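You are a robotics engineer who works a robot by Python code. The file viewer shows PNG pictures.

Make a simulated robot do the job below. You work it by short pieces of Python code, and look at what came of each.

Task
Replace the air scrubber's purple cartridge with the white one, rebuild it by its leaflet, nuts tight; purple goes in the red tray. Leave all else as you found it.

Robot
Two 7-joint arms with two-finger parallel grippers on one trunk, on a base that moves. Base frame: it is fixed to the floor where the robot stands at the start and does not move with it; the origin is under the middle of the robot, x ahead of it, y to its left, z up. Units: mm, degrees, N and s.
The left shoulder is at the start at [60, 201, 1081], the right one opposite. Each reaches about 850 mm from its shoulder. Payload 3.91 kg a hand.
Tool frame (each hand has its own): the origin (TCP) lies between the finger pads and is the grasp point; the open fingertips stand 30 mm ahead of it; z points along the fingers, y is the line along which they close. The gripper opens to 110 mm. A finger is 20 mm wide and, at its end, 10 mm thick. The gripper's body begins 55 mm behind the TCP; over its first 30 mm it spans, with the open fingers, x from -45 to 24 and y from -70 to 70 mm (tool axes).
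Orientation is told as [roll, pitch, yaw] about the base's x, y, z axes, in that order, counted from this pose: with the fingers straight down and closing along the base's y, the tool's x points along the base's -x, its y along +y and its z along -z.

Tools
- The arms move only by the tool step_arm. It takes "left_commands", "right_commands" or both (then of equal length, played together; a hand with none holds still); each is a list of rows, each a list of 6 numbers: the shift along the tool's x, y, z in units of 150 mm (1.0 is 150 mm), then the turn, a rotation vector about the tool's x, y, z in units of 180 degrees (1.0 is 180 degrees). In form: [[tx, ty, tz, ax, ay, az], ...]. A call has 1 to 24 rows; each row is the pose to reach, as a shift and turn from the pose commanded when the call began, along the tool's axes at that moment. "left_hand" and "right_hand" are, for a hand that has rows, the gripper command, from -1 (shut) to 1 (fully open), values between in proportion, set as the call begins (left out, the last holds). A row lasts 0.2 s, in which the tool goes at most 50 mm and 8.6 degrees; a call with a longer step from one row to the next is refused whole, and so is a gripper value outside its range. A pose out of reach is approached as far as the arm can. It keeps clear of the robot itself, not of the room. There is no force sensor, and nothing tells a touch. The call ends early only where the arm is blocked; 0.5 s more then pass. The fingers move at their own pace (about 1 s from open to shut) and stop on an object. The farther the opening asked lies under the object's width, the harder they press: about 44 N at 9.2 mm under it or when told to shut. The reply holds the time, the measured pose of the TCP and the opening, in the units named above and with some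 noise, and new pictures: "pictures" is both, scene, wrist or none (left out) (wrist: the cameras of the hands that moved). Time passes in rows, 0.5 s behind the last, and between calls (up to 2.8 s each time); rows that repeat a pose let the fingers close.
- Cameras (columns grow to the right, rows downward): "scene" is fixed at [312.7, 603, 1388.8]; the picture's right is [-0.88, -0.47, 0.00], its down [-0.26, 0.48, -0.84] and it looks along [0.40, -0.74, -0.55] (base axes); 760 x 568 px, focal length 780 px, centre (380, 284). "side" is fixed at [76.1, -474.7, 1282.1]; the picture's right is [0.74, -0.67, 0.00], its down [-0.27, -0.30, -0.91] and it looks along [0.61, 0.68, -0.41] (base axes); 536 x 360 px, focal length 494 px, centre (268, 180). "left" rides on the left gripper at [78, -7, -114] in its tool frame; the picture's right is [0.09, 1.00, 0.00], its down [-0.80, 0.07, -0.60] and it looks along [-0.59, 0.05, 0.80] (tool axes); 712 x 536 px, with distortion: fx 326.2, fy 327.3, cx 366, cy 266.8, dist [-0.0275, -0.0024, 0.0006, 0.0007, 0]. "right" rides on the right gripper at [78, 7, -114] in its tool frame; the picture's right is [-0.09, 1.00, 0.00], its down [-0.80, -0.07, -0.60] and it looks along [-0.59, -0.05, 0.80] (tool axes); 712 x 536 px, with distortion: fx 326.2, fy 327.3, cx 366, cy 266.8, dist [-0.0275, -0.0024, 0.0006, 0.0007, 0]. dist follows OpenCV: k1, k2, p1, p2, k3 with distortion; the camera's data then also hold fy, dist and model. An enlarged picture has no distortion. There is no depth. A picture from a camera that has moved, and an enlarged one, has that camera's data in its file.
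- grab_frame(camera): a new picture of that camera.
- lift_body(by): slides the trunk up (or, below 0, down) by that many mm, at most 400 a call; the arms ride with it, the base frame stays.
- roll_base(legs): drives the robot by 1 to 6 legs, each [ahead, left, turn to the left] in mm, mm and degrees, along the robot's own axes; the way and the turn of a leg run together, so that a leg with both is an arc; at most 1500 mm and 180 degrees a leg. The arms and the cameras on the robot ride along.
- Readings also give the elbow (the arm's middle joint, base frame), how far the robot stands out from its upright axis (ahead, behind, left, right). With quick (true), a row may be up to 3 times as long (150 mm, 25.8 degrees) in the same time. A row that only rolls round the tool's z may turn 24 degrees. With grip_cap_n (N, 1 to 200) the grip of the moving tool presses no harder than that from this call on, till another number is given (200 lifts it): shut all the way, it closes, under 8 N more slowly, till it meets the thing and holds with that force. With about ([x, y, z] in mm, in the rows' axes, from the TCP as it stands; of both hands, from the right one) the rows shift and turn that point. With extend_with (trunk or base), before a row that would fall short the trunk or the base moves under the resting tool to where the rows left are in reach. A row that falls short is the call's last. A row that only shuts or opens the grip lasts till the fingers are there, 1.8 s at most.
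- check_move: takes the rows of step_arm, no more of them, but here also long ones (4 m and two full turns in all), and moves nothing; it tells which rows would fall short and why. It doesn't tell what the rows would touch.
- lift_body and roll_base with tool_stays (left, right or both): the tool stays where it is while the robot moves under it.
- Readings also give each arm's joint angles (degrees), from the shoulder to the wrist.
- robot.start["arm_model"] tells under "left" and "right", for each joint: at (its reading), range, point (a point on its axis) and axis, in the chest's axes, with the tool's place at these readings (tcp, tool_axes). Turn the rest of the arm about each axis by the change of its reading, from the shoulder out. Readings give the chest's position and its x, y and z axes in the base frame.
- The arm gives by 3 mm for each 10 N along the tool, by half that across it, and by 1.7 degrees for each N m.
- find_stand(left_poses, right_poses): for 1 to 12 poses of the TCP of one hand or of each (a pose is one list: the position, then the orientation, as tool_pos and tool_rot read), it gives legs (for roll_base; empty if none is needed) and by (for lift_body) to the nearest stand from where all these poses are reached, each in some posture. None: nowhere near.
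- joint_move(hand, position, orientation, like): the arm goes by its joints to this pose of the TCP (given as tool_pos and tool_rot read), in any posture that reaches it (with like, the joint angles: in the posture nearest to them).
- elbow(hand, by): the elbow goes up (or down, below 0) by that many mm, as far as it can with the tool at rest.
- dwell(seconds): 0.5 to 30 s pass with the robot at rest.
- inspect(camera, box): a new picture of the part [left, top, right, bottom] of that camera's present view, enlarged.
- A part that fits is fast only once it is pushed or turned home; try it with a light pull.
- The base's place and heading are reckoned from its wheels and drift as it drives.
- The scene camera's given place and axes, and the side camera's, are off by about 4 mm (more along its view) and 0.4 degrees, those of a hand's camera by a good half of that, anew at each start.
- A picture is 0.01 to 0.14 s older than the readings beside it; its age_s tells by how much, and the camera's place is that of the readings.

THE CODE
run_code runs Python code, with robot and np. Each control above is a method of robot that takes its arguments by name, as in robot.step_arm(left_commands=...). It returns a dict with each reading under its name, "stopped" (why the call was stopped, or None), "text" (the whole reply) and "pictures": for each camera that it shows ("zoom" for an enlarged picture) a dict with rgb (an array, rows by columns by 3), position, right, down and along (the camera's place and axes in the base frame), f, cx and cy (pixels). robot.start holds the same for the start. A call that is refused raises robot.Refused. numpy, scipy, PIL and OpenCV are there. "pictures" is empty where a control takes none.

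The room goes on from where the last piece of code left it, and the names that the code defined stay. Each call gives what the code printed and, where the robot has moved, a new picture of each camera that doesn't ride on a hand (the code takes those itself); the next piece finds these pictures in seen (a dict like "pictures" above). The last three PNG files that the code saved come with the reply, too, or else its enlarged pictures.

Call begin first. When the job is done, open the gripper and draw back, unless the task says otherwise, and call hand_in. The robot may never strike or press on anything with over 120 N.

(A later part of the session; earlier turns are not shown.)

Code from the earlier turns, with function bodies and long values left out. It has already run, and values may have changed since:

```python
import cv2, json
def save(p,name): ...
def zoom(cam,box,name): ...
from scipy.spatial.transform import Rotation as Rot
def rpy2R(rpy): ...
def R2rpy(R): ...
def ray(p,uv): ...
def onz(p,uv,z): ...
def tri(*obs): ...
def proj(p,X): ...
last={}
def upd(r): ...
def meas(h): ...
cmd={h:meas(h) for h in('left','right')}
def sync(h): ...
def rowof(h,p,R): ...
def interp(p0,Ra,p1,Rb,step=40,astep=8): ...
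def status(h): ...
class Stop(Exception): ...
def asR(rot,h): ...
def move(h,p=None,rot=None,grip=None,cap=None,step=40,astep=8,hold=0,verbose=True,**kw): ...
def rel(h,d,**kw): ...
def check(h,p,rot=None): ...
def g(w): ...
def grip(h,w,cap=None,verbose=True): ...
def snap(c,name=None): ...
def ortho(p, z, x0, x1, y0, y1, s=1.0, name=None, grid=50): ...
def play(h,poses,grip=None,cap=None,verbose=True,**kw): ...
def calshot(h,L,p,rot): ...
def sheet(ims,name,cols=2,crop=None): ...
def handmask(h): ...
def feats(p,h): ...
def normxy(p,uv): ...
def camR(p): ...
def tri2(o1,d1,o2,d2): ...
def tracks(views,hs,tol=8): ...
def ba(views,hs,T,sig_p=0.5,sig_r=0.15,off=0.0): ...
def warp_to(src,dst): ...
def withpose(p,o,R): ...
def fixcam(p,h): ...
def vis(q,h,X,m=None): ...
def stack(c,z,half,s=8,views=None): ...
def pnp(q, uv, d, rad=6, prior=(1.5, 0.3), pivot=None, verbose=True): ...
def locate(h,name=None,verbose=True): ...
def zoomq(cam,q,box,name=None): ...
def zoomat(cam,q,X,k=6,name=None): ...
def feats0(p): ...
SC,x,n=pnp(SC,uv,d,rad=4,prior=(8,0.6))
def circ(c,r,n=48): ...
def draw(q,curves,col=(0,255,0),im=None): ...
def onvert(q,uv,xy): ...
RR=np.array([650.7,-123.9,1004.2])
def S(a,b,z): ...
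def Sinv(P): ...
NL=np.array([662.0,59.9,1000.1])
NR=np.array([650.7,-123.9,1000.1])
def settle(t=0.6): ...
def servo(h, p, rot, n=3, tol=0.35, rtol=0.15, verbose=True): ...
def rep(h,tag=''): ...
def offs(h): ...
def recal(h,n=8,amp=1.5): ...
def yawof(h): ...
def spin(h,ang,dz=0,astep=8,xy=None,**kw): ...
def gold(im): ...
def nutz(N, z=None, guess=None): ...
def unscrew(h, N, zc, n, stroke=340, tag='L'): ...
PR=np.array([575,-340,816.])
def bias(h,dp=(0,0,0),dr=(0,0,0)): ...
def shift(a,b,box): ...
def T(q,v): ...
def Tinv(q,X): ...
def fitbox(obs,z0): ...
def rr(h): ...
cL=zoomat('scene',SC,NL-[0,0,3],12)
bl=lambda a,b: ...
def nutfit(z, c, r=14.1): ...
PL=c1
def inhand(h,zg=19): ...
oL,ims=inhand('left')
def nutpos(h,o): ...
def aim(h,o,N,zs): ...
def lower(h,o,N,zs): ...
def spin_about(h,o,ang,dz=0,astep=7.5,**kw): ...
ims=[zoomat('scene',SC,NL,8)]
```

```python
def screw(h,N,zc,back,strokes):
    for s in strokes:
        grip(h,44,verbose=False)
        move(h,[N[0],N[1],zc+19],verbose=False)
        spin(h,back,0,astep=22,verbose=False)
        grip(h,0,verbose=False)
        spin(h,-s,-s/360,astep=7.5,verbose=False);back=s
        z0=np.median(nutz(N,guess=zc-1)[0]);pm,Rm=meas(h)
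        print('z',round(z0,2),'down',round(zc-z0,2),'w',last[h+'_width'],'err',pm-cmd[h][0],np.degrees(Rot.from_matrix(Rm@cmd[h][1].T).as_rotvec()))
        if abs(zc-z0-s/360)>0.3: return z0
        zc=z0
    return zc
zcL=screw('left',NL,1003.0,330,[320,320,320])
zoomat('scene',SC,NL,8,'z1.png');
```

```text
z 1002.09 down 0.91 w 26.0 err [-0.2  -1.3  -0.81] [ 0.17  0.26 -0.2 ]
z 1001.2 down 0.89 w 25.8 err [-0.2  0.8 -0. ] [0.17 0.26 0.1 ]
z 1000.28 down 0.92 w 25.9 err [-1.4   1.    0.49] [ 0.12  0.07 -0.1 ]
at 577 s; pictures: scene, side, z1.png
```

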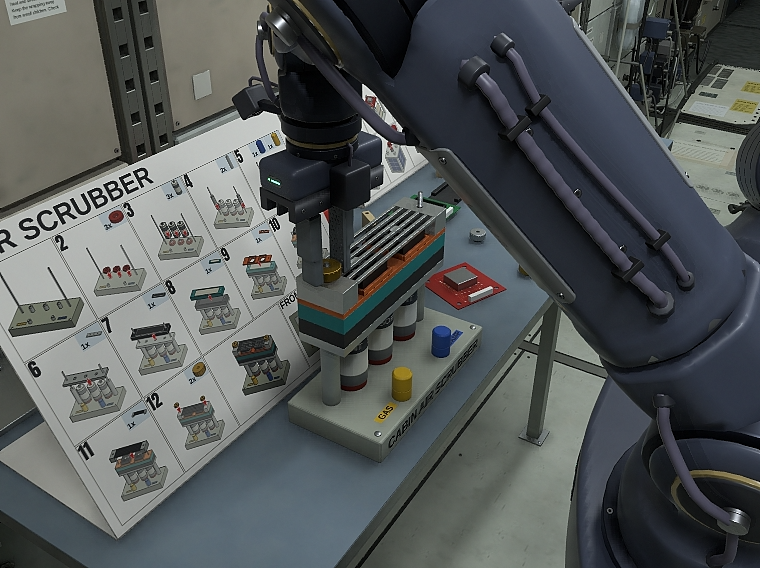

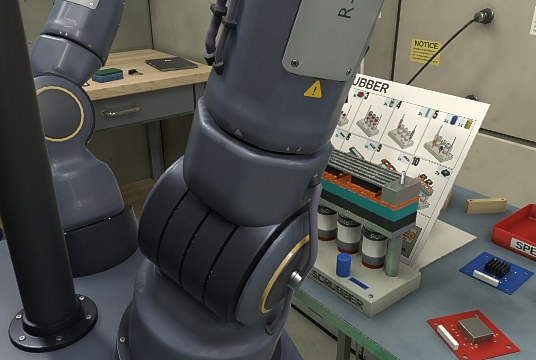

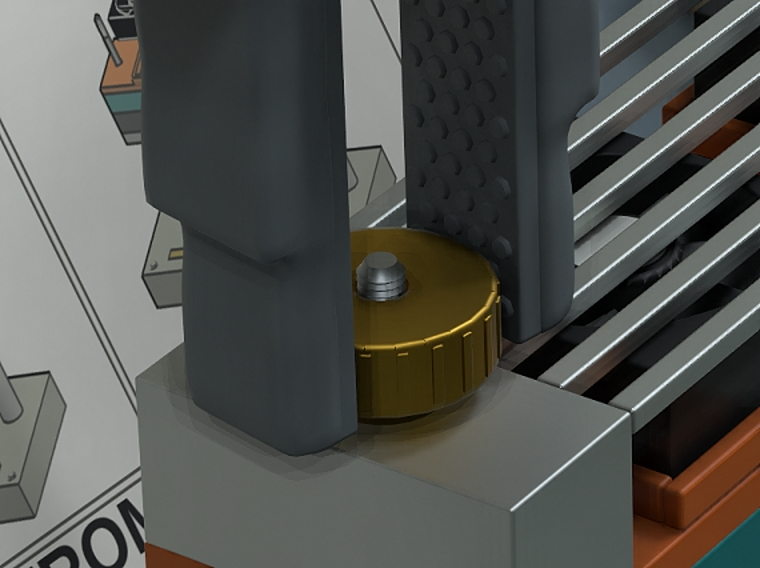

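```python
def ridge(h,N):
    # knurl pattern on the side that faces the hand camera, against the hand's own angle
    q=locate(h,verbose=False);z=zoomat(h,q,N-[0,0,3],6)
    a0=np.arctan2(*(q['position']-N)[1::-1]);a=a0+np.radians(np.arange(-40,40,0.25));zz=N[2]-np.arange(1,9,0.2)
    A,Z=np.meshgrid(a,zz);P=np.c_[N[0]+14.1*np.cos(A.ravel()),N[1]+14.1*np.sin(A.ravel()),Z.ravel()]
    uv=proj(z,P).astype(np.float32);im=cv2.remap(z['rgb'],uv[:,0].reshape(A.shape),uv[:,1].reshape(A.shape),cv2.INTER_LINEAR)
    return im,z,q
def finish(h,N,steps,strips):
    tot=0
    for s in steps:
        spin(h,-s,-s/360*0.5,astep=4,verbose=False);settle(0.5);tot+=s
        im,z,q=ridge(h,N);pm,Rm=meas(h);lag=np.degrees(Rot.from_matrix(Rm@cmd[h][1].T).as_rotvec())
        im=np.ascontiguousarray(cv2.resize(im,None,fx=2,fy=1.5));cv2.putText(im,str(tot),(2,14),0,0.5,(255,255,255),1);strips.append(im)
        print(tot,'yaw',round(yawof(h)),'lag',lag,'true lag',round(float(np.degrees(Rot.from_matrix(q['tcp'][1]@cmd[h][1].T).as_rotvec()[2])),2),'w',last[h+'_width'],'z',round(np.median(nutz(N)[0]),2),'err',pm-cmd[h][0])
        if lag[2]>2.5: break
    return z
grip('left',44,verbose=False);move('left',[NL[0],NL[1],1019.3],verbose=False);spin('left',235,0,astep=22,verbose=False);grip('left',0)
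strips=[];z=finish('left',NL,[20,20,13,13,13,13,13,13],strips)
sheet(strips,'s.png',1);save(z,'z1.png')
```

```text
left pos [ 661.7   60.2 1018.5] rot [0.1, 0.0, 40.1] w 26.6 err [-0.3  0.3 -0.8] rerr [0.08 0.06 0.1 ] q [-36.9, 34.0, -15.8, 96.7, -11.4, 58.9, 69.8]
numpy/_core/fromnumeric.py:3860: RuntimeWarning: Mean of empty slice.
  return _methods._mean(a, axis=axis, dtype=dtype,
numpy/_core/_methods.py:144: RuntimeWarning: invalid value encountered in scalar divide
  ret = ret.dtype.type(ret / rcount)
20 yaw 20 lag [0.09 0.03 0.  ] true lag 0.02 w 26.6 z nan err [-0.3   0.2  -0.87]
40 yaw 0 lag [ 0.1  0.1 -0. ] true lag -0.07 w 26.6 z 1000.18 err [-0.2   0.   -0.84]
53 yaw -13 lag [ 0.12  0.07 -0.1 ] true lag -0.05 w 26.6 z 1000.18 err [-0.3  -0.1  -0.83]
66 yaw -26 lag [0.18 0.14 0.4 ] true lag 0.35 w 26.6 z 1000.18 err [-0.3  -0.2  -0.91]
79 yaw -39 lag [0.13 0.16 0.3 ] true lag 0.32 w 26.6 z 1000.14 err [-0.3  -0.2  -0.89]
92 yaw -52 lag [ 0.42 -0.05 -0.  ] true lag -0.03 w 26.6 z 1000.14 err [ 0.4   0.1  -0.47]
105 yaw -65 lag [ 0.13 -0.05 -0.  ] true lag 0.0 w 26.6 z 1000.06 err [ 0.3   0.1  -0.45]
118 yaw -78 lag [ 0.12 -0.08  0.2 ] true lag 0.19 w 26.6 z 1000.05 err [ 0.2   0.1  -0.54]
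at 596 s; pictures: scene, side, s.png, z1.png
```

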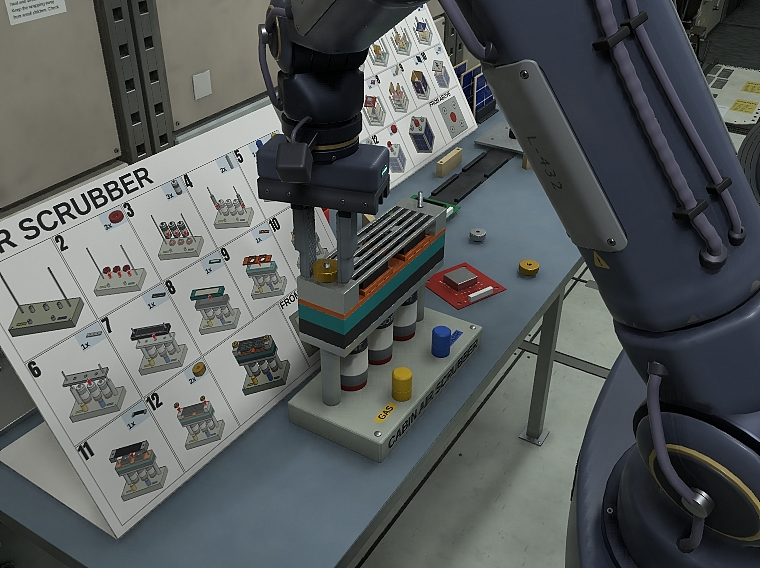

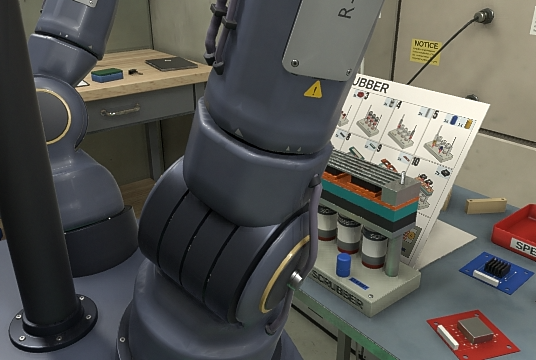

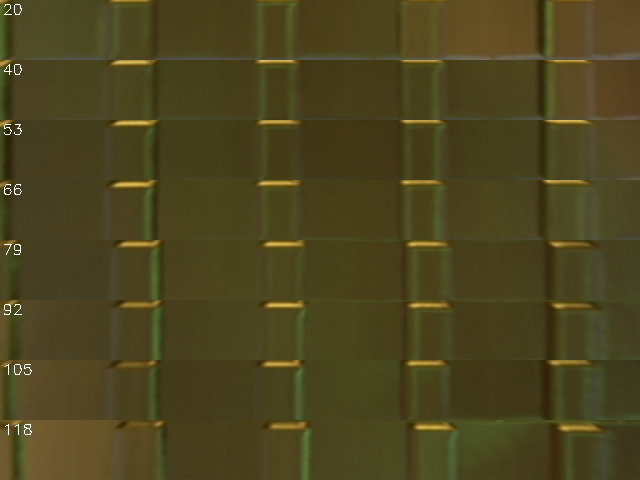

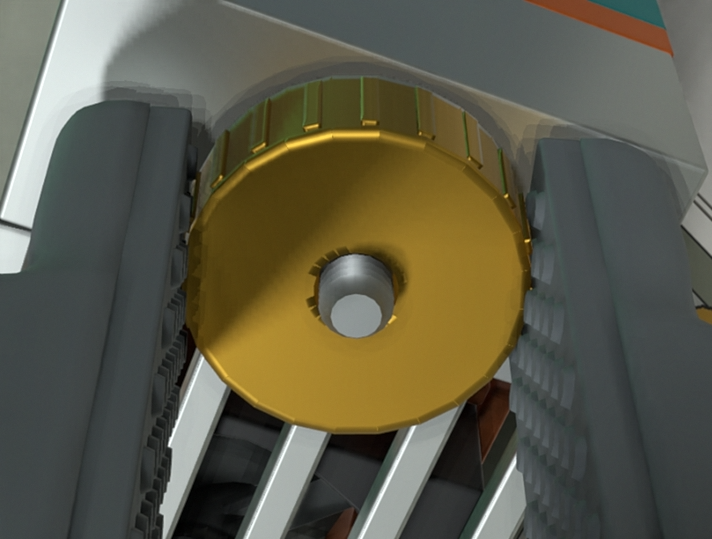

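```python
strips=strips[-1:];z=finish('left',NL,[7]*8,strips)
sheet(strips,'s.png',1)
```

```text
7 yaw -85 lag [ 0.01 -0.1   0.1 ] true lag 0.12 w 26.6 z 1000.01 err [ 0.1   0.1  -0.53]
14 yaw -92 lag [-0.11 -0.2   0.2 ] true lag 0.28 w 26.6 z 1000.05 err [ 0.1   0.2  -0.52]
21 yaw -99 lag [-0.11 -0.08  0.2 ] true lag 0.22 w 26.6 z 1000.01 err [ 0.1   0.1  -0.51]
28 yaw -106 lag [-0.12 -0.07  0.3 ] true lag 0.25 w 26.6 z 1000.03 err [ 0.   0.2 -0.5]
35 yaw -113 lag [-0.22 -0.01  0.1 ] true lag 0.14 w 26.6 z 999.97 err [ 0.    0.3  -0.49]
42 yaw -120 lag [-0.17  0.1   0.  ] true lag 0.08 w 26.6 z 999.24 err [ 0.    0.3  -0.48]
49 yaw -127 lag [-0.14 -0.02  0.2 ] true lag 0.16 w 26.6 z 999.92 err [ 0.    0.3  -0.57]
56 yaw -134 lag [-0.36  0.2   0.3 ] true lag 0.37 w 26.6 z nan err [ 0.    0.4  -0.56]
at 606 s; pictures: scene, side, s.png
```

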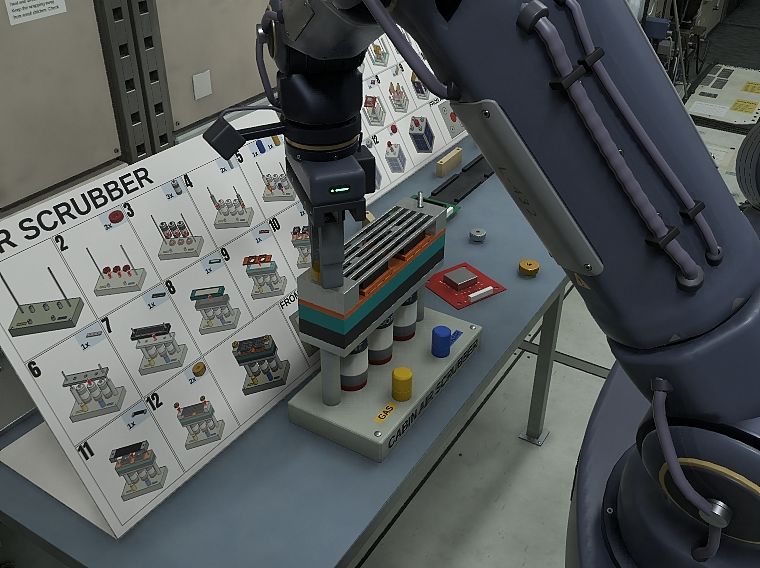

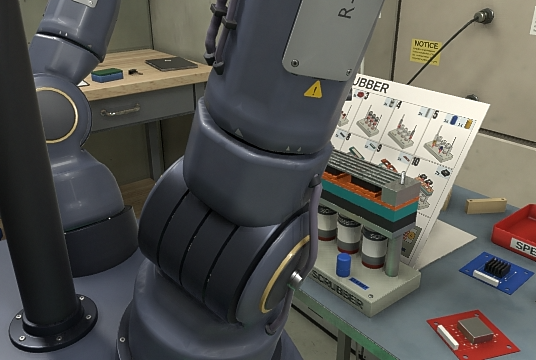

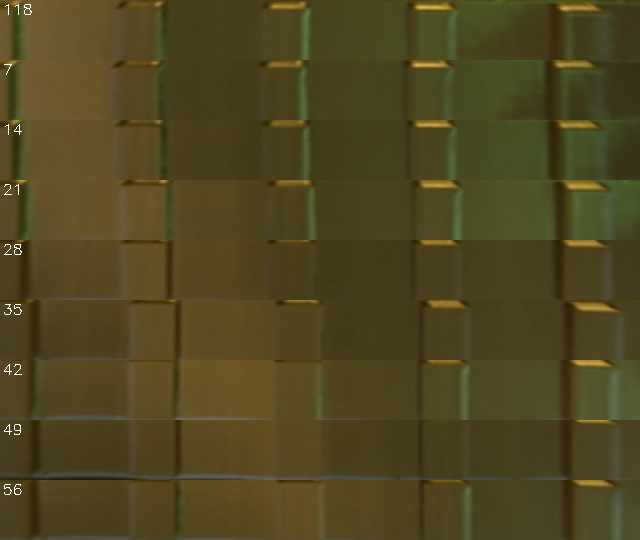

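```python
import warnings;warnings.filterwarnings('ignore')
strips=strips[-1:];z=finish('left',NL,[7]*10,strips)
sheet(strips,'s.png',1)
```

```text
7 yaw -141 lag [-0.34  0.11  0.5 ] true lag 0.61 w 26.6 z nan err [ 0.    0.4  -0.55]
14 yaw -148 lag [-0.24  0.2   0.3 ] true lag 0.33 w 26.6 z nan err [ 0.    0.4  -0.54]
21 yaw -155 lag [-0.13  0.05  0.4 ] true lag 0.47 w 26.6 z nan err [ 0.1   0.5  -0.53]
28 yaw -162 lag [-0.03  0.09  0.4 ] true lag 0.37 w 26.6 z nan err [ 0.1   0.5  -0.52]
35 yaw -169 lag [0.04 0.31 0.4 ] true lag 0.42 w 26.8 z 998.4 err [ 0.6   0.5  -0.51]
42 yaw -176 lag [-0.11  0.09 -0.1 ] true lag 0.0 w 26.1 z 993.78 err [ 0.8  0.5 -0.4]
49 yaw 177 lag [-0.1   0.01  0.2 ] true lag 0.2 w 26.0 z 989.92 err [ 0.7   0.5  -0.29]
56 yaw 170 lag [0.03 0.2  0.1 ] true lag 0.17 w 25.8 z 999.78 err [ 0.8   0.4  -0.28]
63 yaw 163 lag [-0.04  0.22  0.3 ] true lag 0.35 w 25.8 z 999.79 err [ 0.8   0.3  -0.27]
70 yaw 156 lag [0.  0.  0.2] true lag 0.24 w 25.8 z 999.79 err [ 0.7   0.2  -0.26]
at 619 s; pictures: scene, side, s.png
```

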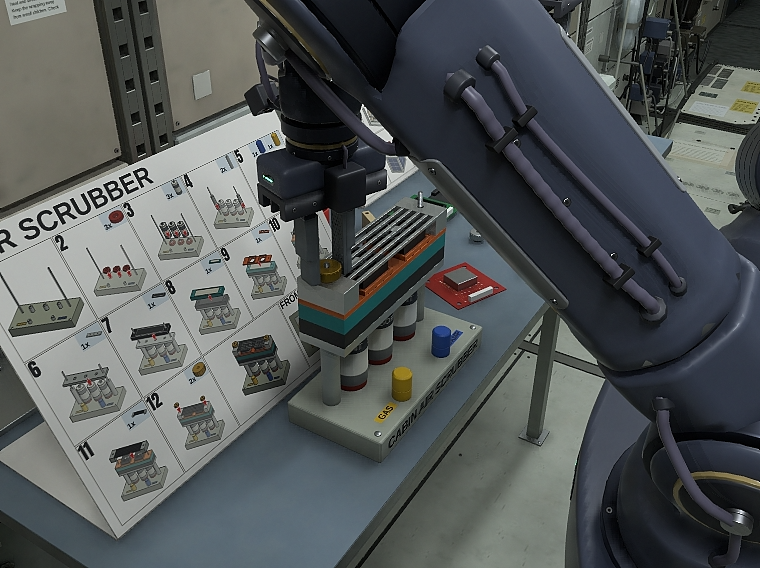

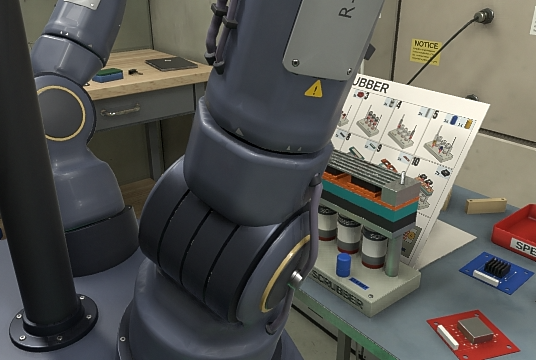

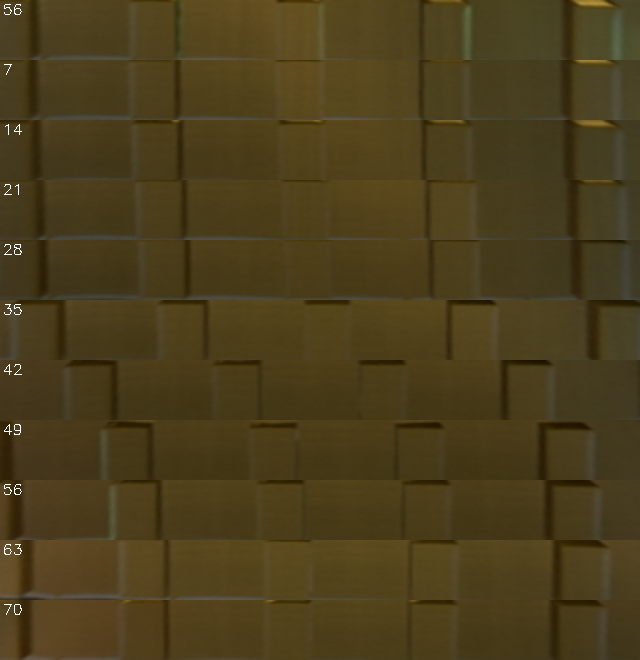

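```python
grip('left',44,verbose=False);spin('left',180,0,astep=22,verbose=False)
c1=zoomat('scene',SC,NL-[0,0,3],12);print(nutz(NL,c1)[0])
grip('left',0)
strips=[];z=finish('left',NL,[1]+[7]*11,strips)
sheet(strips,'s.png',1);sheet([cL,c1],'s2.png')
```

```text
[999.78 999.88 999.85 999.88 999.96]
left pos [ 661.7   59.3 1018.4] rot [-0.4, 0.0, -23.9] w 25.5 err [-0.3  -0.6  -0.56] rerr [-0.37  0.16  0.1 ] q [-25.5, 33.0, -0.5, 96.9, -20.3, 60.4, 12.8]
1 yaw -25 lag [-0.14  0.17  0.3 ] true lag 0.34 w 25.5 z 999.79 err [-0.3  -0.7  -0.46]
8 yaw -32 lag [-0.11 -0.17  0.4 ] true lag 0.35 w 25.5 z 999.79 err [-0.4  -0.7  -0.55]
15 yaw -39 lag [-0.17  0.27  0.4 ] true lag 0.39 w 25.5 z 999.76 err [-0.4  -0.8  -0.54]
22 yaw -46 lag [-0.14  0.    0.5 ] true lag 0.53 w 25.5 z 999.72 err [-0.5  -0.8  -0.53]
29 yaw -53 lag [-0.3 -0.1  0.8] true lag 0.83 w 25.8 z 999.76 err [-0.5  -0.9  -0.52]
36 yaw -60 lag [0.07 0.27 0.9 ] true lag 0.92 w 26.3 z 999.76 err [-0.3  -0.8  -1.21]
43 yaw -67 lag [0.06 0.35 1.  ] true lag 1.04 w 26.8 z 999.76 err [-1.  -0.4 -1.3]
50 yaw -74 lag [-0.02  0.41  0.5 ] true lag 0.54 w 26.9 z 999.76 err [-1.   -0.5  -1.29]
57 yaw -81 lag [0.08 0.11 0.1 ] true lag 0.21 w 26.2 z 999.76 err [-1.1   0.   -1.08]
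64 yaw -88 lag [-0.01  0.3   0.8 ] true lag 0.87 w 25.8 z 999.76 err [-1.1  -0.2  -1.07]
71 yaw -95 lag [0.01 0.1  0.9 ] true lag 0.89 w 26.3 z 999.76 err [-0.8  -1.1  -0.36]
78 yaw -102 lag [-0.06  0.22  0.5 ] true lag 0.55 w 26.8 z 999.74 err [-0.7  -0.5  -0.35]
at 638 s; pictures: scene, side, s.png, s2.png
```

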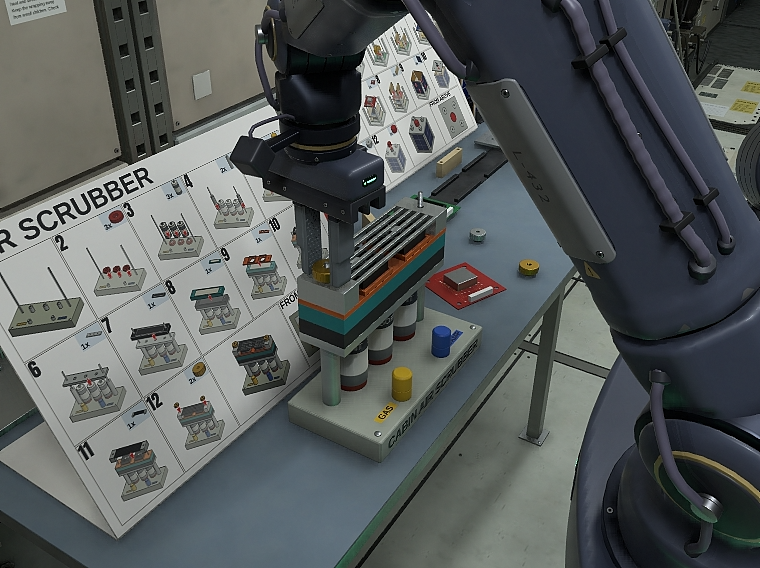

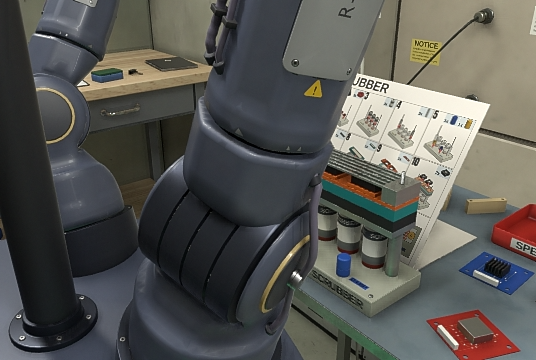

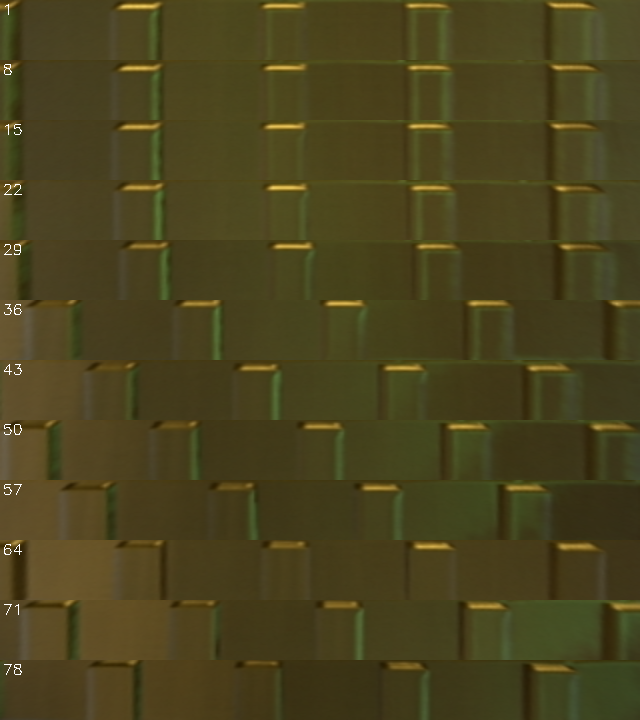

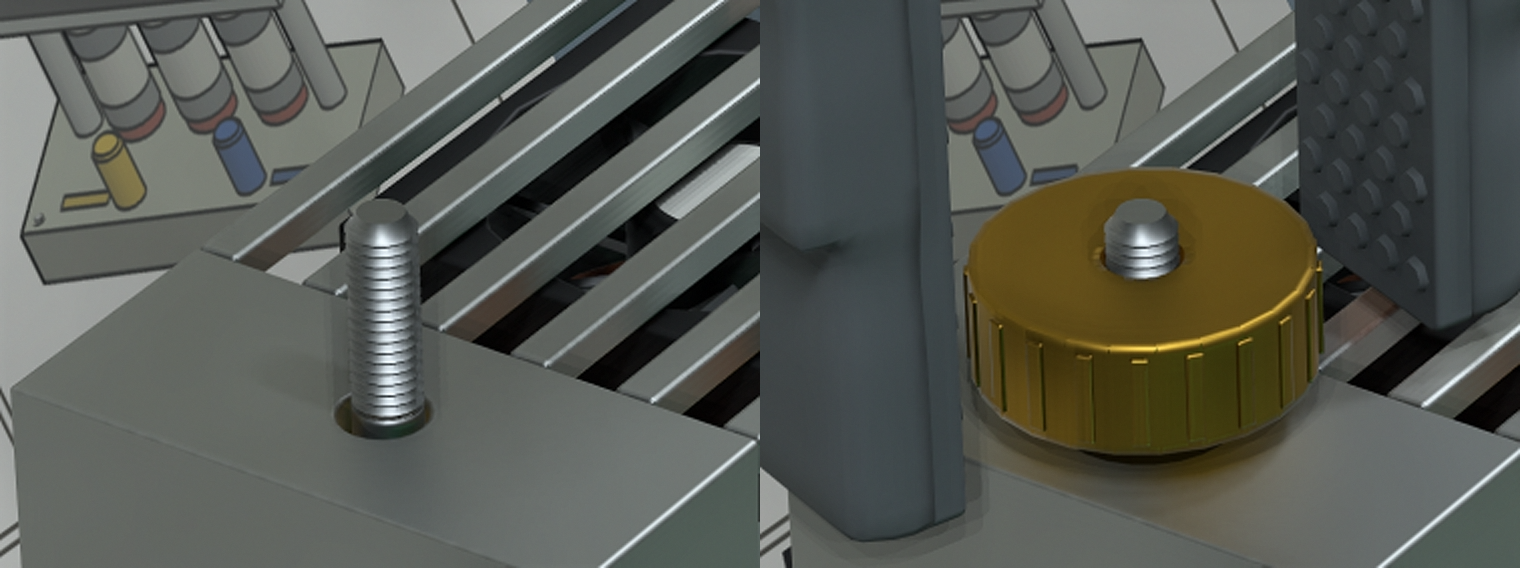

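```python
grip('left',50,verbose=False);rel('left',[0,0,70],step=15,verbose=False)
move('left',[600,200,1150],[0,0,-30],verbose=False);move('left',[540,400,1260],[0,0,0],verbose=False);move('left',[530,440,1300],verbose=False)
print(nutz(NL)[0])
move('right',[580,-335,1050],[0,0,0],grip=g(46),verbose=False)
q=rep('right');print(q['n']);z=zoomat('right',q,PR,6);c1,r=nutfit(z,PR);print(c1,r);ims=[draw(z,[circ(c1,14)])]
z=zoomat('scene',SC,PR,8);print(nutfit(z,PR));ims.append(draw(z,[circ(c1,14)]))
PR=c1;E=[]
for zz in(950,900,870,855,846):
    move('right',[PR[0],PR[1],zz],step=25,hold=1,verbose=False);E.append(np.r_[meas('right')[0]-cmd['right'][0],last['right_tool_rot']])
print(np.array(E));m=np.mean(E,0);bias('right',m[:3],m[3:]*0.7)
move('right',[PR[0],PR[1],835],[0,0,0],step=4,hold=1)
q=fixcam(snap('right'),'right');q['tcp']=meas('right');z=zoomat('right',q,PR,5);ims.append(draw(z,[T(q,circ([0,-1,19],14))]));ims.append(zoomat('scene',SC,PR,8))
sheet(ims,'s.png')
```

```text
[999.68 999.79 999.76 999.72 999.8 ]
 cmd [ 580. -335. 1050.] true-cmd [-0.41 -1.07  2.34] [-0.41 -0.01  0.16] true-meas [ 0.39 -1.67  1.44] [-18.2, 4.7, -32.4, 110.7, -19.7, 61.7, -5.2] [218.6, -0.3, 1083.6]
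79
[ 575.45 -339.45  816.  ] 13.899686433736463
(array([ 575.36, -338.32,  816.  ]), np.float64(13.652433207543154))
[[-0.75 -0.65  1.1  -0.3   0.3   0.1 ]
 [-1.45 -2.25  2.2  -0.3   0.2   0.1 ]
 [-0.95 -2.95  1.4  -0.3   0.2   0.  ]
 [ 0.45 -0.35  2.6  -0.3   0.2   0.1 ]
 [ 0.85 -2.15  2.5  -0.3   0.2   0.1 ]]
right pos [ 575.4 -338.5  833.5] rot [-0.3, 0.2, 0.1] w 45.6 err [-0.05  0.95 -1.5 ] rerr [-0.3  0.2  0.1] q [2.8, 37.0, -28.5, 119.2, -4.9, 18.6, -20.4]
at 652 s; pictures: scene, side, s.png
```

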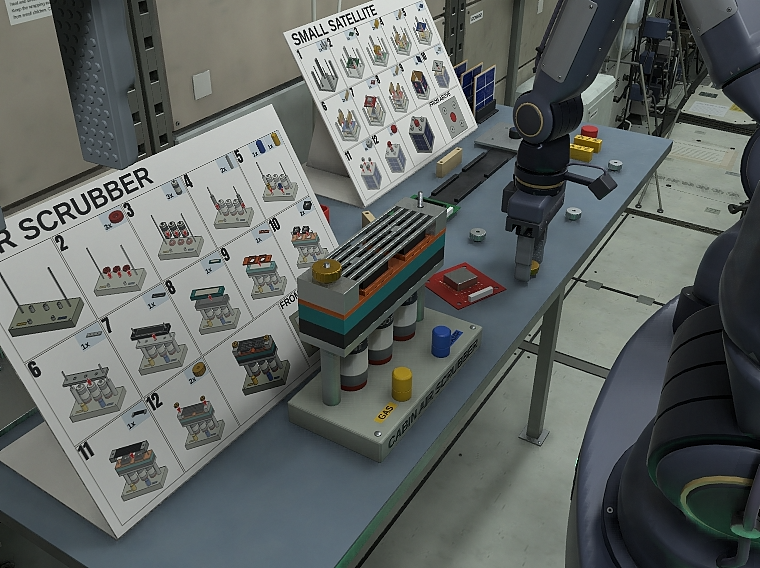

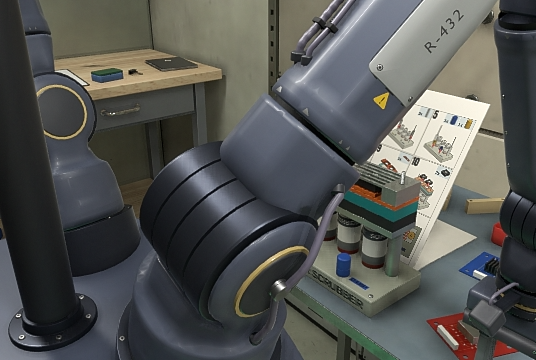

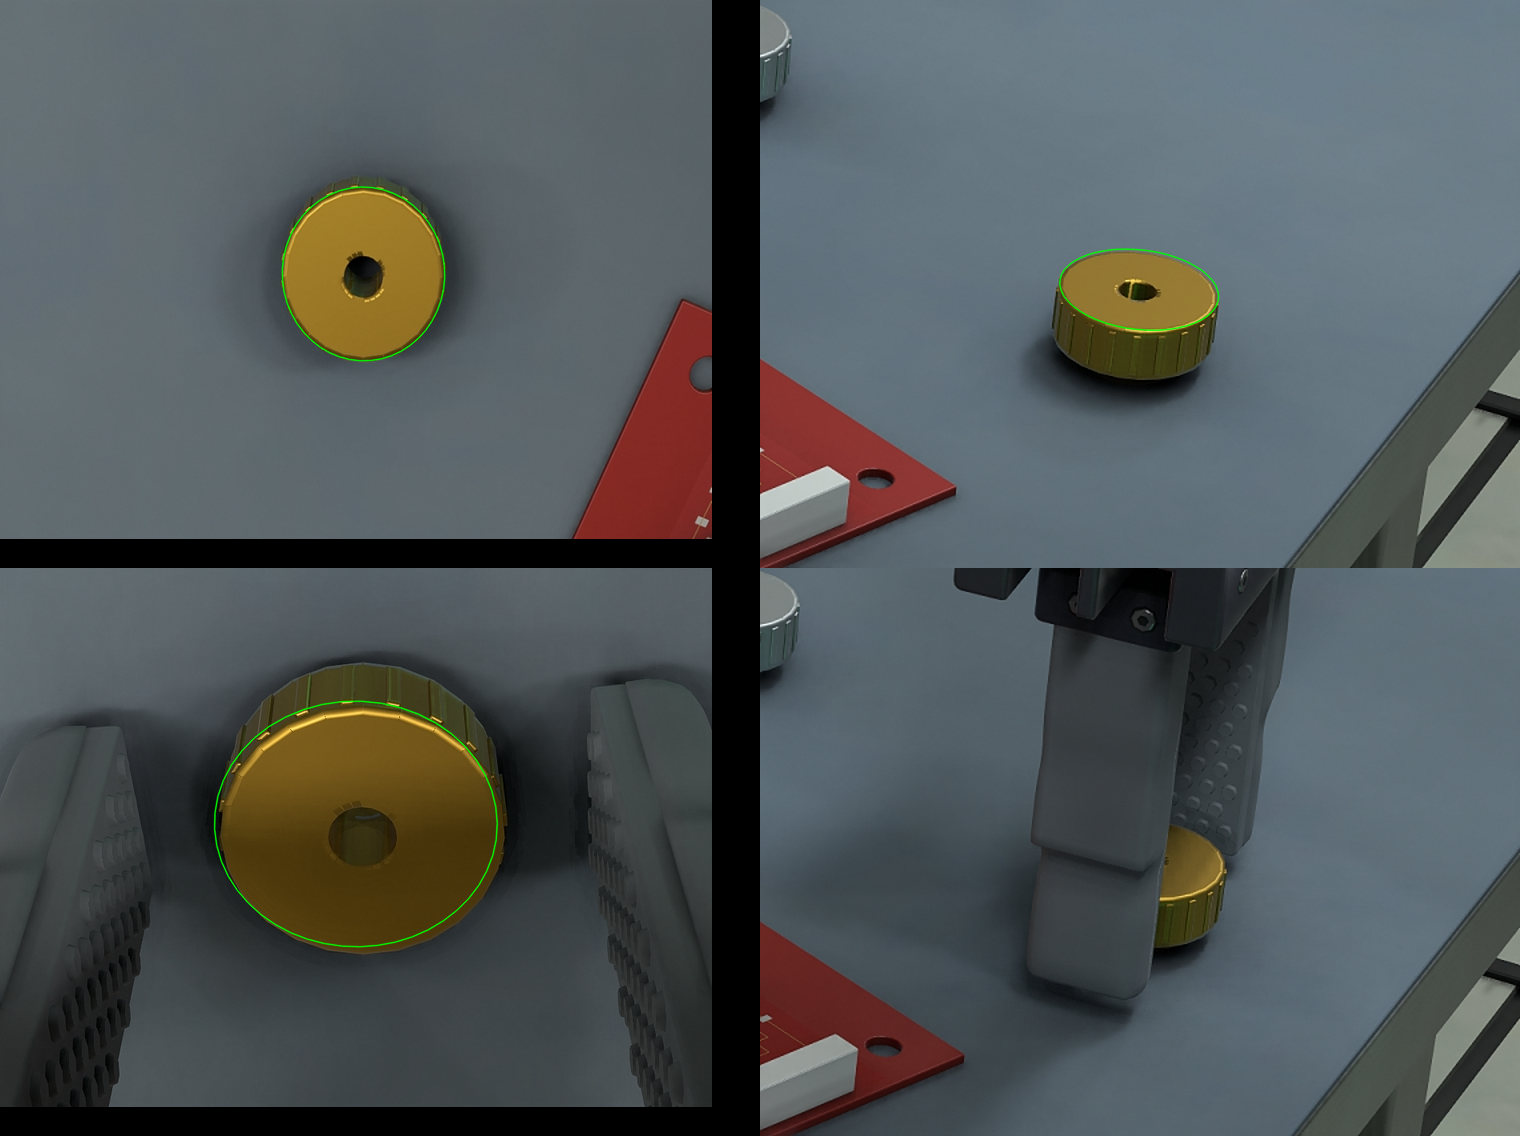

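```python
grip('right',0,cap=200)
rel('right',[0,0,30],step=8,verbose=False);move('right',[PR[0],PR[1],1075],step=25,verbose=False)
move('right',[NR[0],NR[1],1075],[0,0,60],step=20,verbose=False);move('right',[NR[0],NR[1],1058],[0,0,115],verbose=False)
oR,ims=inhand('right',18)
aim('right',oR,NR,[1036,1032,1028,1025,1028,1025,1028,1025])
okR=lower('right',oR,NR,[1021.5,1015,1010,1006]);print(okR)
ims.append(zoomat('scene',SC,NR,8));sheet(ims,'s.png')
```

```text
right pos [ 575.1 -339.4  835.4] rot [0.3, -0.1, 0.0] w 25.7 err [-0.35  0.05  0.4 ] rerr [ 0.3 -0.1  0. ] q [3.8, 36.7, -27.7, 119.0, -4.7, 18.9, -21.0]
 cmd [ 650.7 -123.9 1058. ] true-cmd [ 0.82 -2.54 -1.59] [-0.01  0.02 -1.01] true-meas [ 0.72 -0.74 -0.59] [-25.4, 22.9, -7.4, 100.1, -17.9, 64.4, -87.8] [217.6, 0.1, 1083.1]
nut [ 650.04 -123.32 1039.33] [0.1, 0.1] 13.001343619494124 13.025885776387677 in tool [-3.46  0.08 17.08]
aim mean [ 0.46  0.78 -0.63] sd [0.97 1.01 1.  ] 197
aim 1021.5 nut off [-1.36 -0.34 -1.84] scene z 1021.77 n 176
aim 1015 nut off [0.89 0.14 3.64] scene z 1020.81 n 177
False
at 670 s; pictures: scene, side, s.png
```

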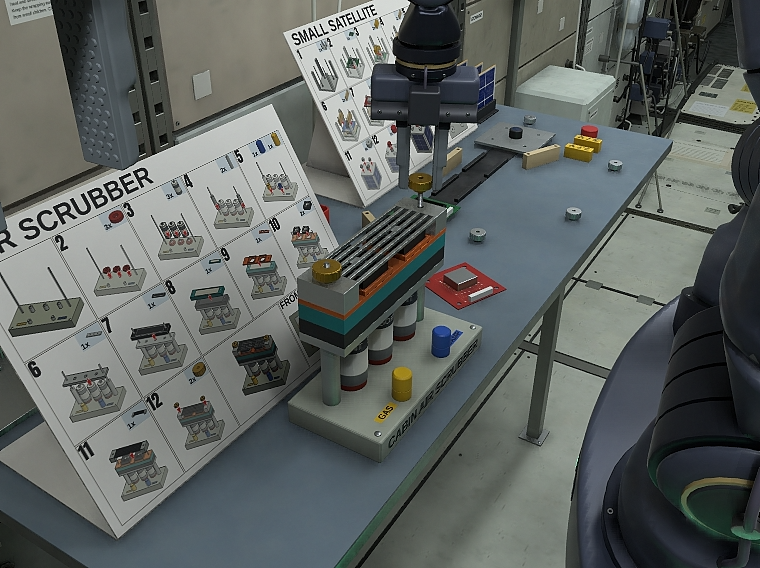

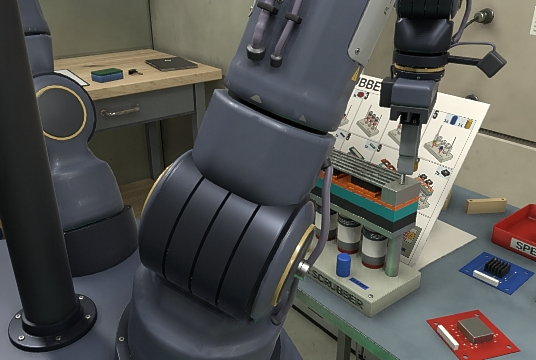

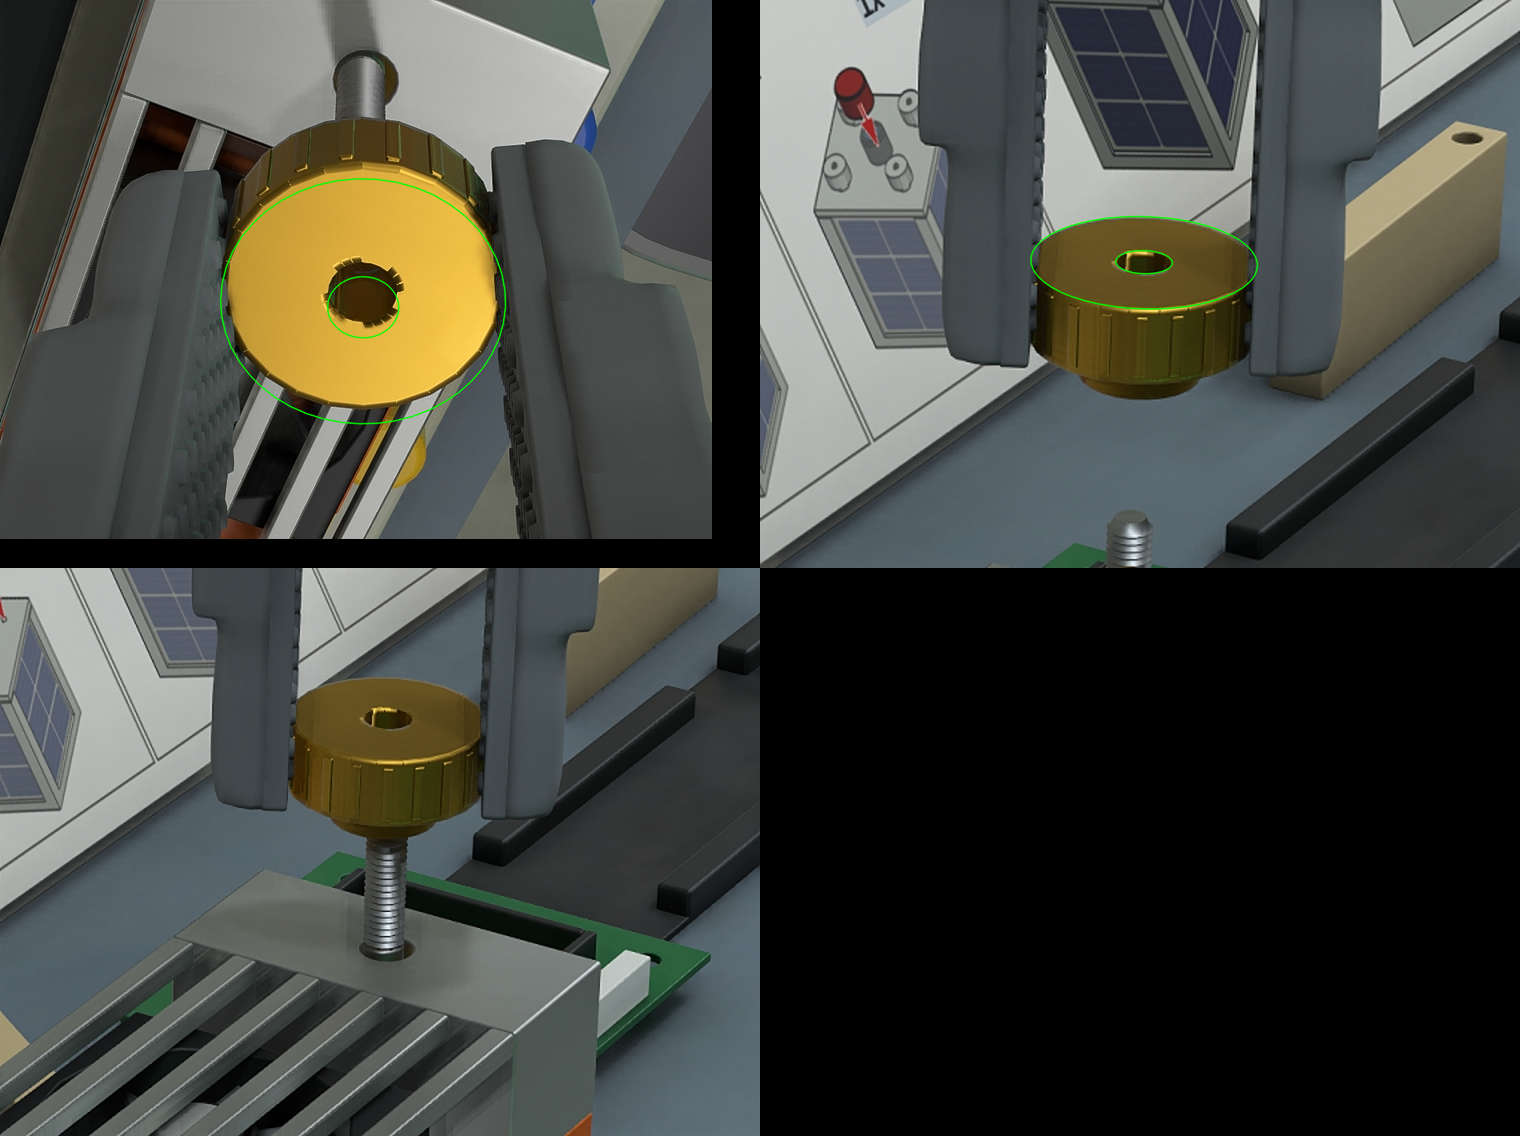

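```python
rel('right',[0,0,14],step=4,hold=1,verbose=False)
q=rep('right');c=T(q,[-1,0,18]);zw=zoomat('right',q,c,6);zs=zoomat('scene',SC,c-[0,0,4],12)
sheet([zw,zs],'s.png')
```

```text
cmd [ 652.23 -127.   1046.08] true-cmd [ 0.08 -0.9  -1.67] [ 0.06 -0.4  -0.18] true-meas [ 0.51 -0.   -1.19] [-24.3, 23.7, -7.3, 101.0, -18.2, 62.4, -88.0] [217.6, 0.1, 1083.0]
at 671 s; pictures: scene, side, s.png
```

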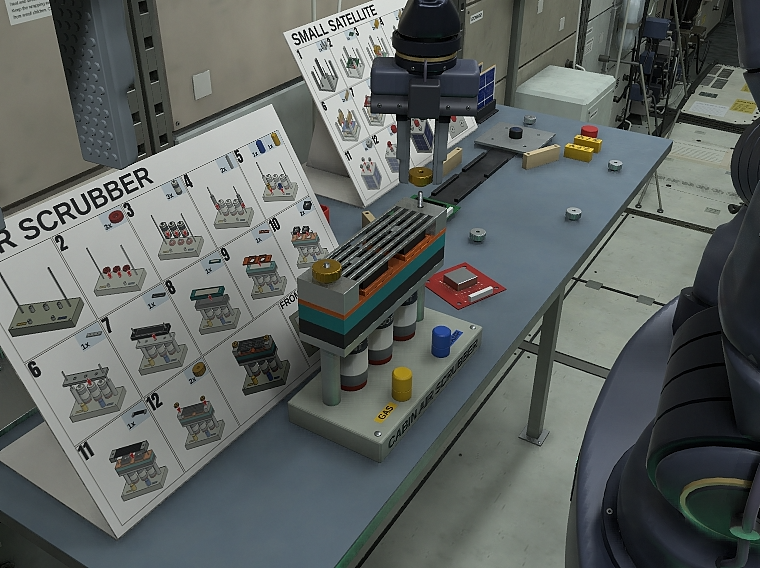

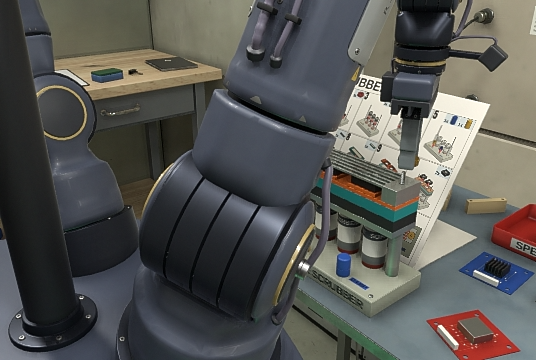

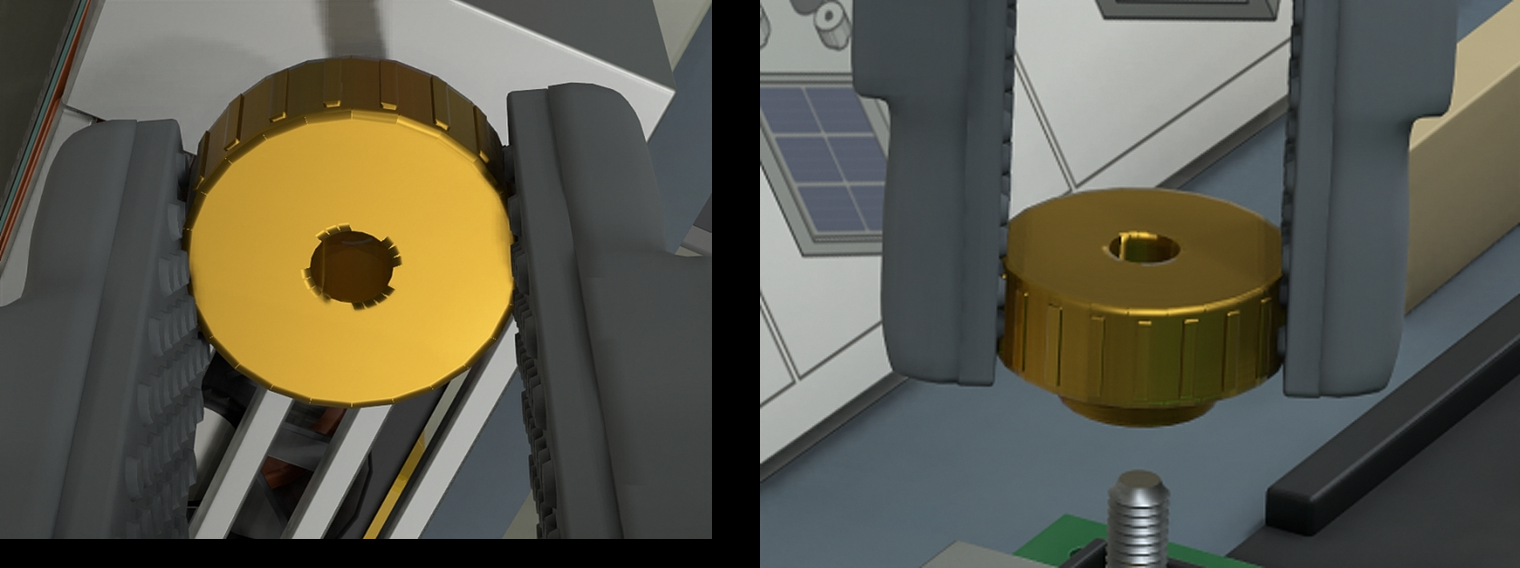

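```python
c,e=tri((zw,(351.5,266.5)),(zs,(384,249)));oR=Tinv(q,c);print(c,e,oR)
cur=[circ(c,13.8),circ(c,3.5),circ(c-[0,0,11],13.8),circ(c-[0,0,15],7.5),circ(RR,2)]
sheet([draw(zw,cur),draw(zs,cur)],'s.png')
```

```text
[ 652.77 -127.38 1026.25] [0.1, 0.1] [-0.31 -0.51 18.16]
at 671 s; pictures: s.png
```

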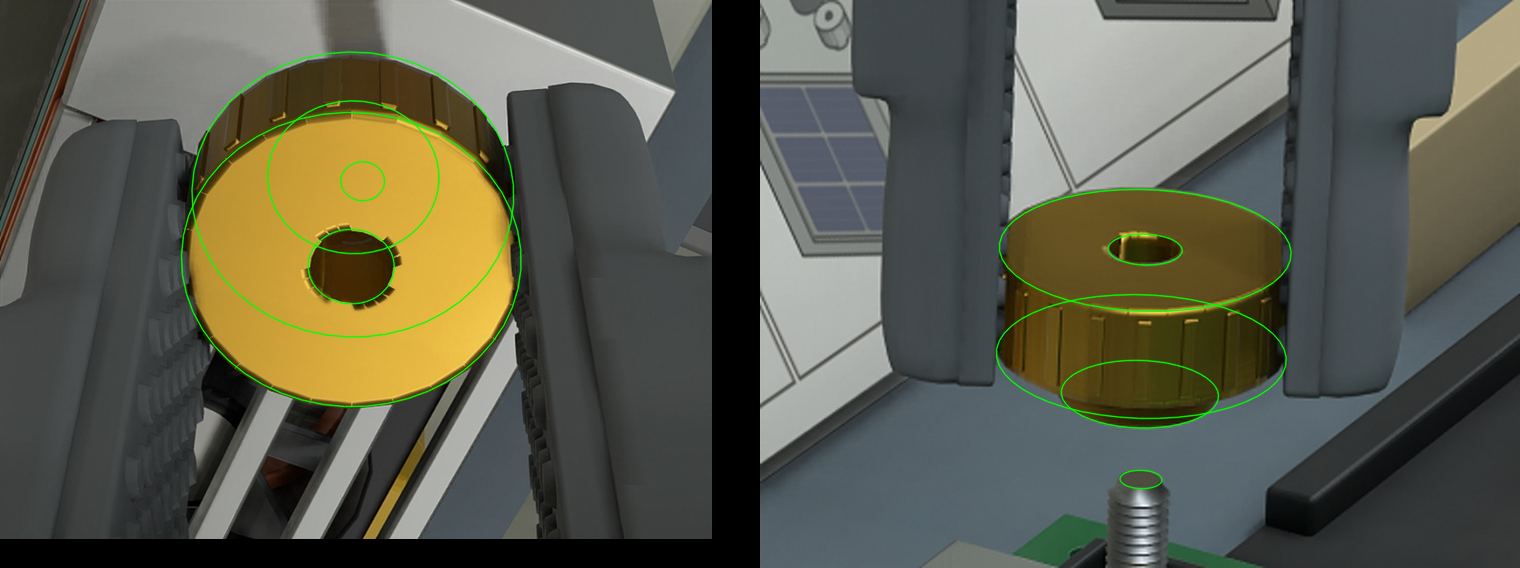

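```python
aim('right',oR,NR,[1028,1025,1028,1025,1028,1025])
okR=lower('right',oR,NR,[1022,1015,1010,1006]);print(okR)
zoomat('scene',SC,NR,8,'z1.png');
```

```text
aim mean [-0.38 -0.07 -1.29] sd [0.73 1.01 0.78] 202
aim 1022 nut off [-0.39 -0.37  0.71] scene z 1023.09 n 195
aim 1015 nut off [-1.82 -0.21  1.07] scene z 1015.56 n 174
aim 1010 nut off [-1.35 -1.13  0.33] scene z 1011.32 n 174
aim 1006 nut off [-0.49  0.05  1.89] scene z 1007.86 n 161
True
at 679 s; pictures: scene, side, z1.png
```

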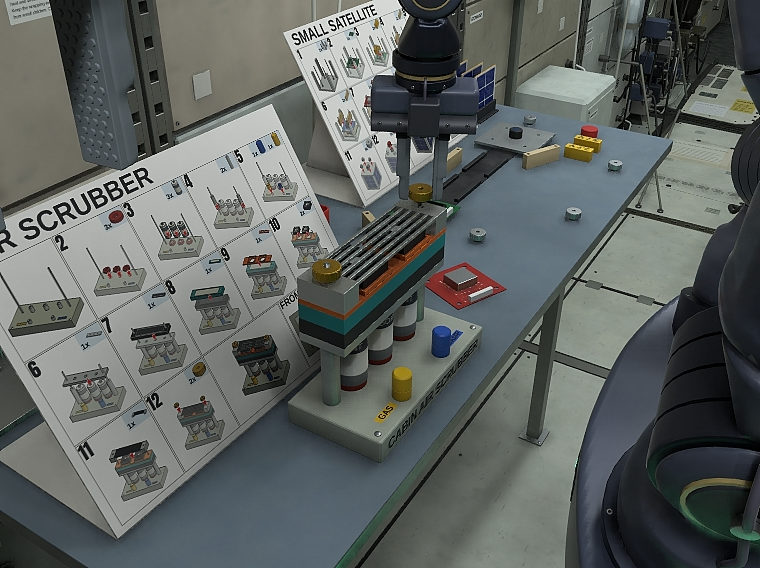

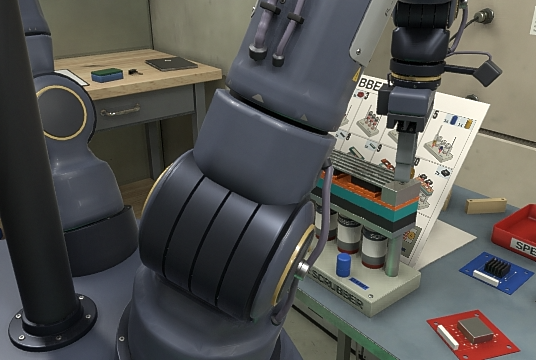

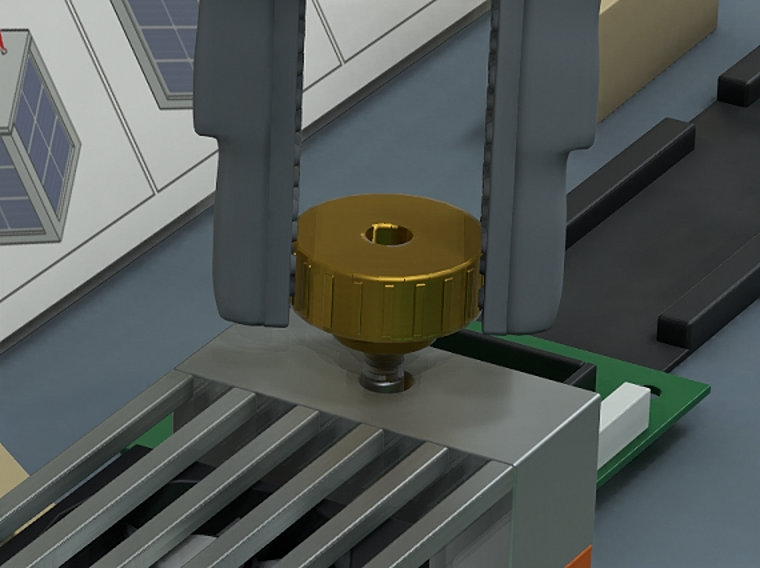

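```python
lower('right',oR,NR,[1001.5])
spin_about('right',oR,-180,-0.5);z0=np.median(nutz(NR,guess=1003)[0])
rel('right',[0,0,5],hold=1);z1=np.median(nutz(NR,guess=1003)[0]);print(z0,z1)
if z0<1003.7 and abs(z1-z0)<0.2:
    zcR=screw('right',NR,z1,235,[235]*5)
print(yawof('right'))
zoomat('scene',SC,NR,8,'z1.png');
```

```text
aim 1001.5 nut off [-0.92  1.03  3.71] scene z 1003.96 n 138
right pos [ 649.2 -123.8 1023.2] rot [0.1, -0.1, -64.9] w 25.7 err [-1.83 -0.4   4.04] rerr [-0.05 -0.13  0.1 ] q [-54.9, 34.9, -50.5, 102.9, 7.7, 56.7, 69.9]
right pos [ 649.1 -123.8 1023.2] rot [0.0, -0.2, -65.0] w 25.7 err [-1.93 -0.4  -0.96] rerr [-0.18 -0.08 -0.  ] q [-55.1, 34.9, -50.6, 103.0, 7.6, 56.7, 70.2]
1003.48 1003.52
z 1002.83 down 0.69 w 26.8 err [0.1  1.   1.43] [ 0.   0.  -0.3]
z 1002.15 down 0.68 w 26.0 err [-2.2   0.    1.12] [0.27 0.13 0.  ]
z 1001.56 down 0.59 w 26.7 err [-0.8 -0.1  0.3] [ 0.09  0.04 -0.2 ]
z 1000.89 down 0.67 w 25.8 err [-0.2   0.7   1.09] [ 0.18  0.08 -0.  ]
z 1000.19 down 0.7 w 26.7 err [-0.9   1.1   1.36] [ 0.09  0.04 -0.2 ]
-65.00000000000003
at 745 s; pictures: scene, side, z1.png
```

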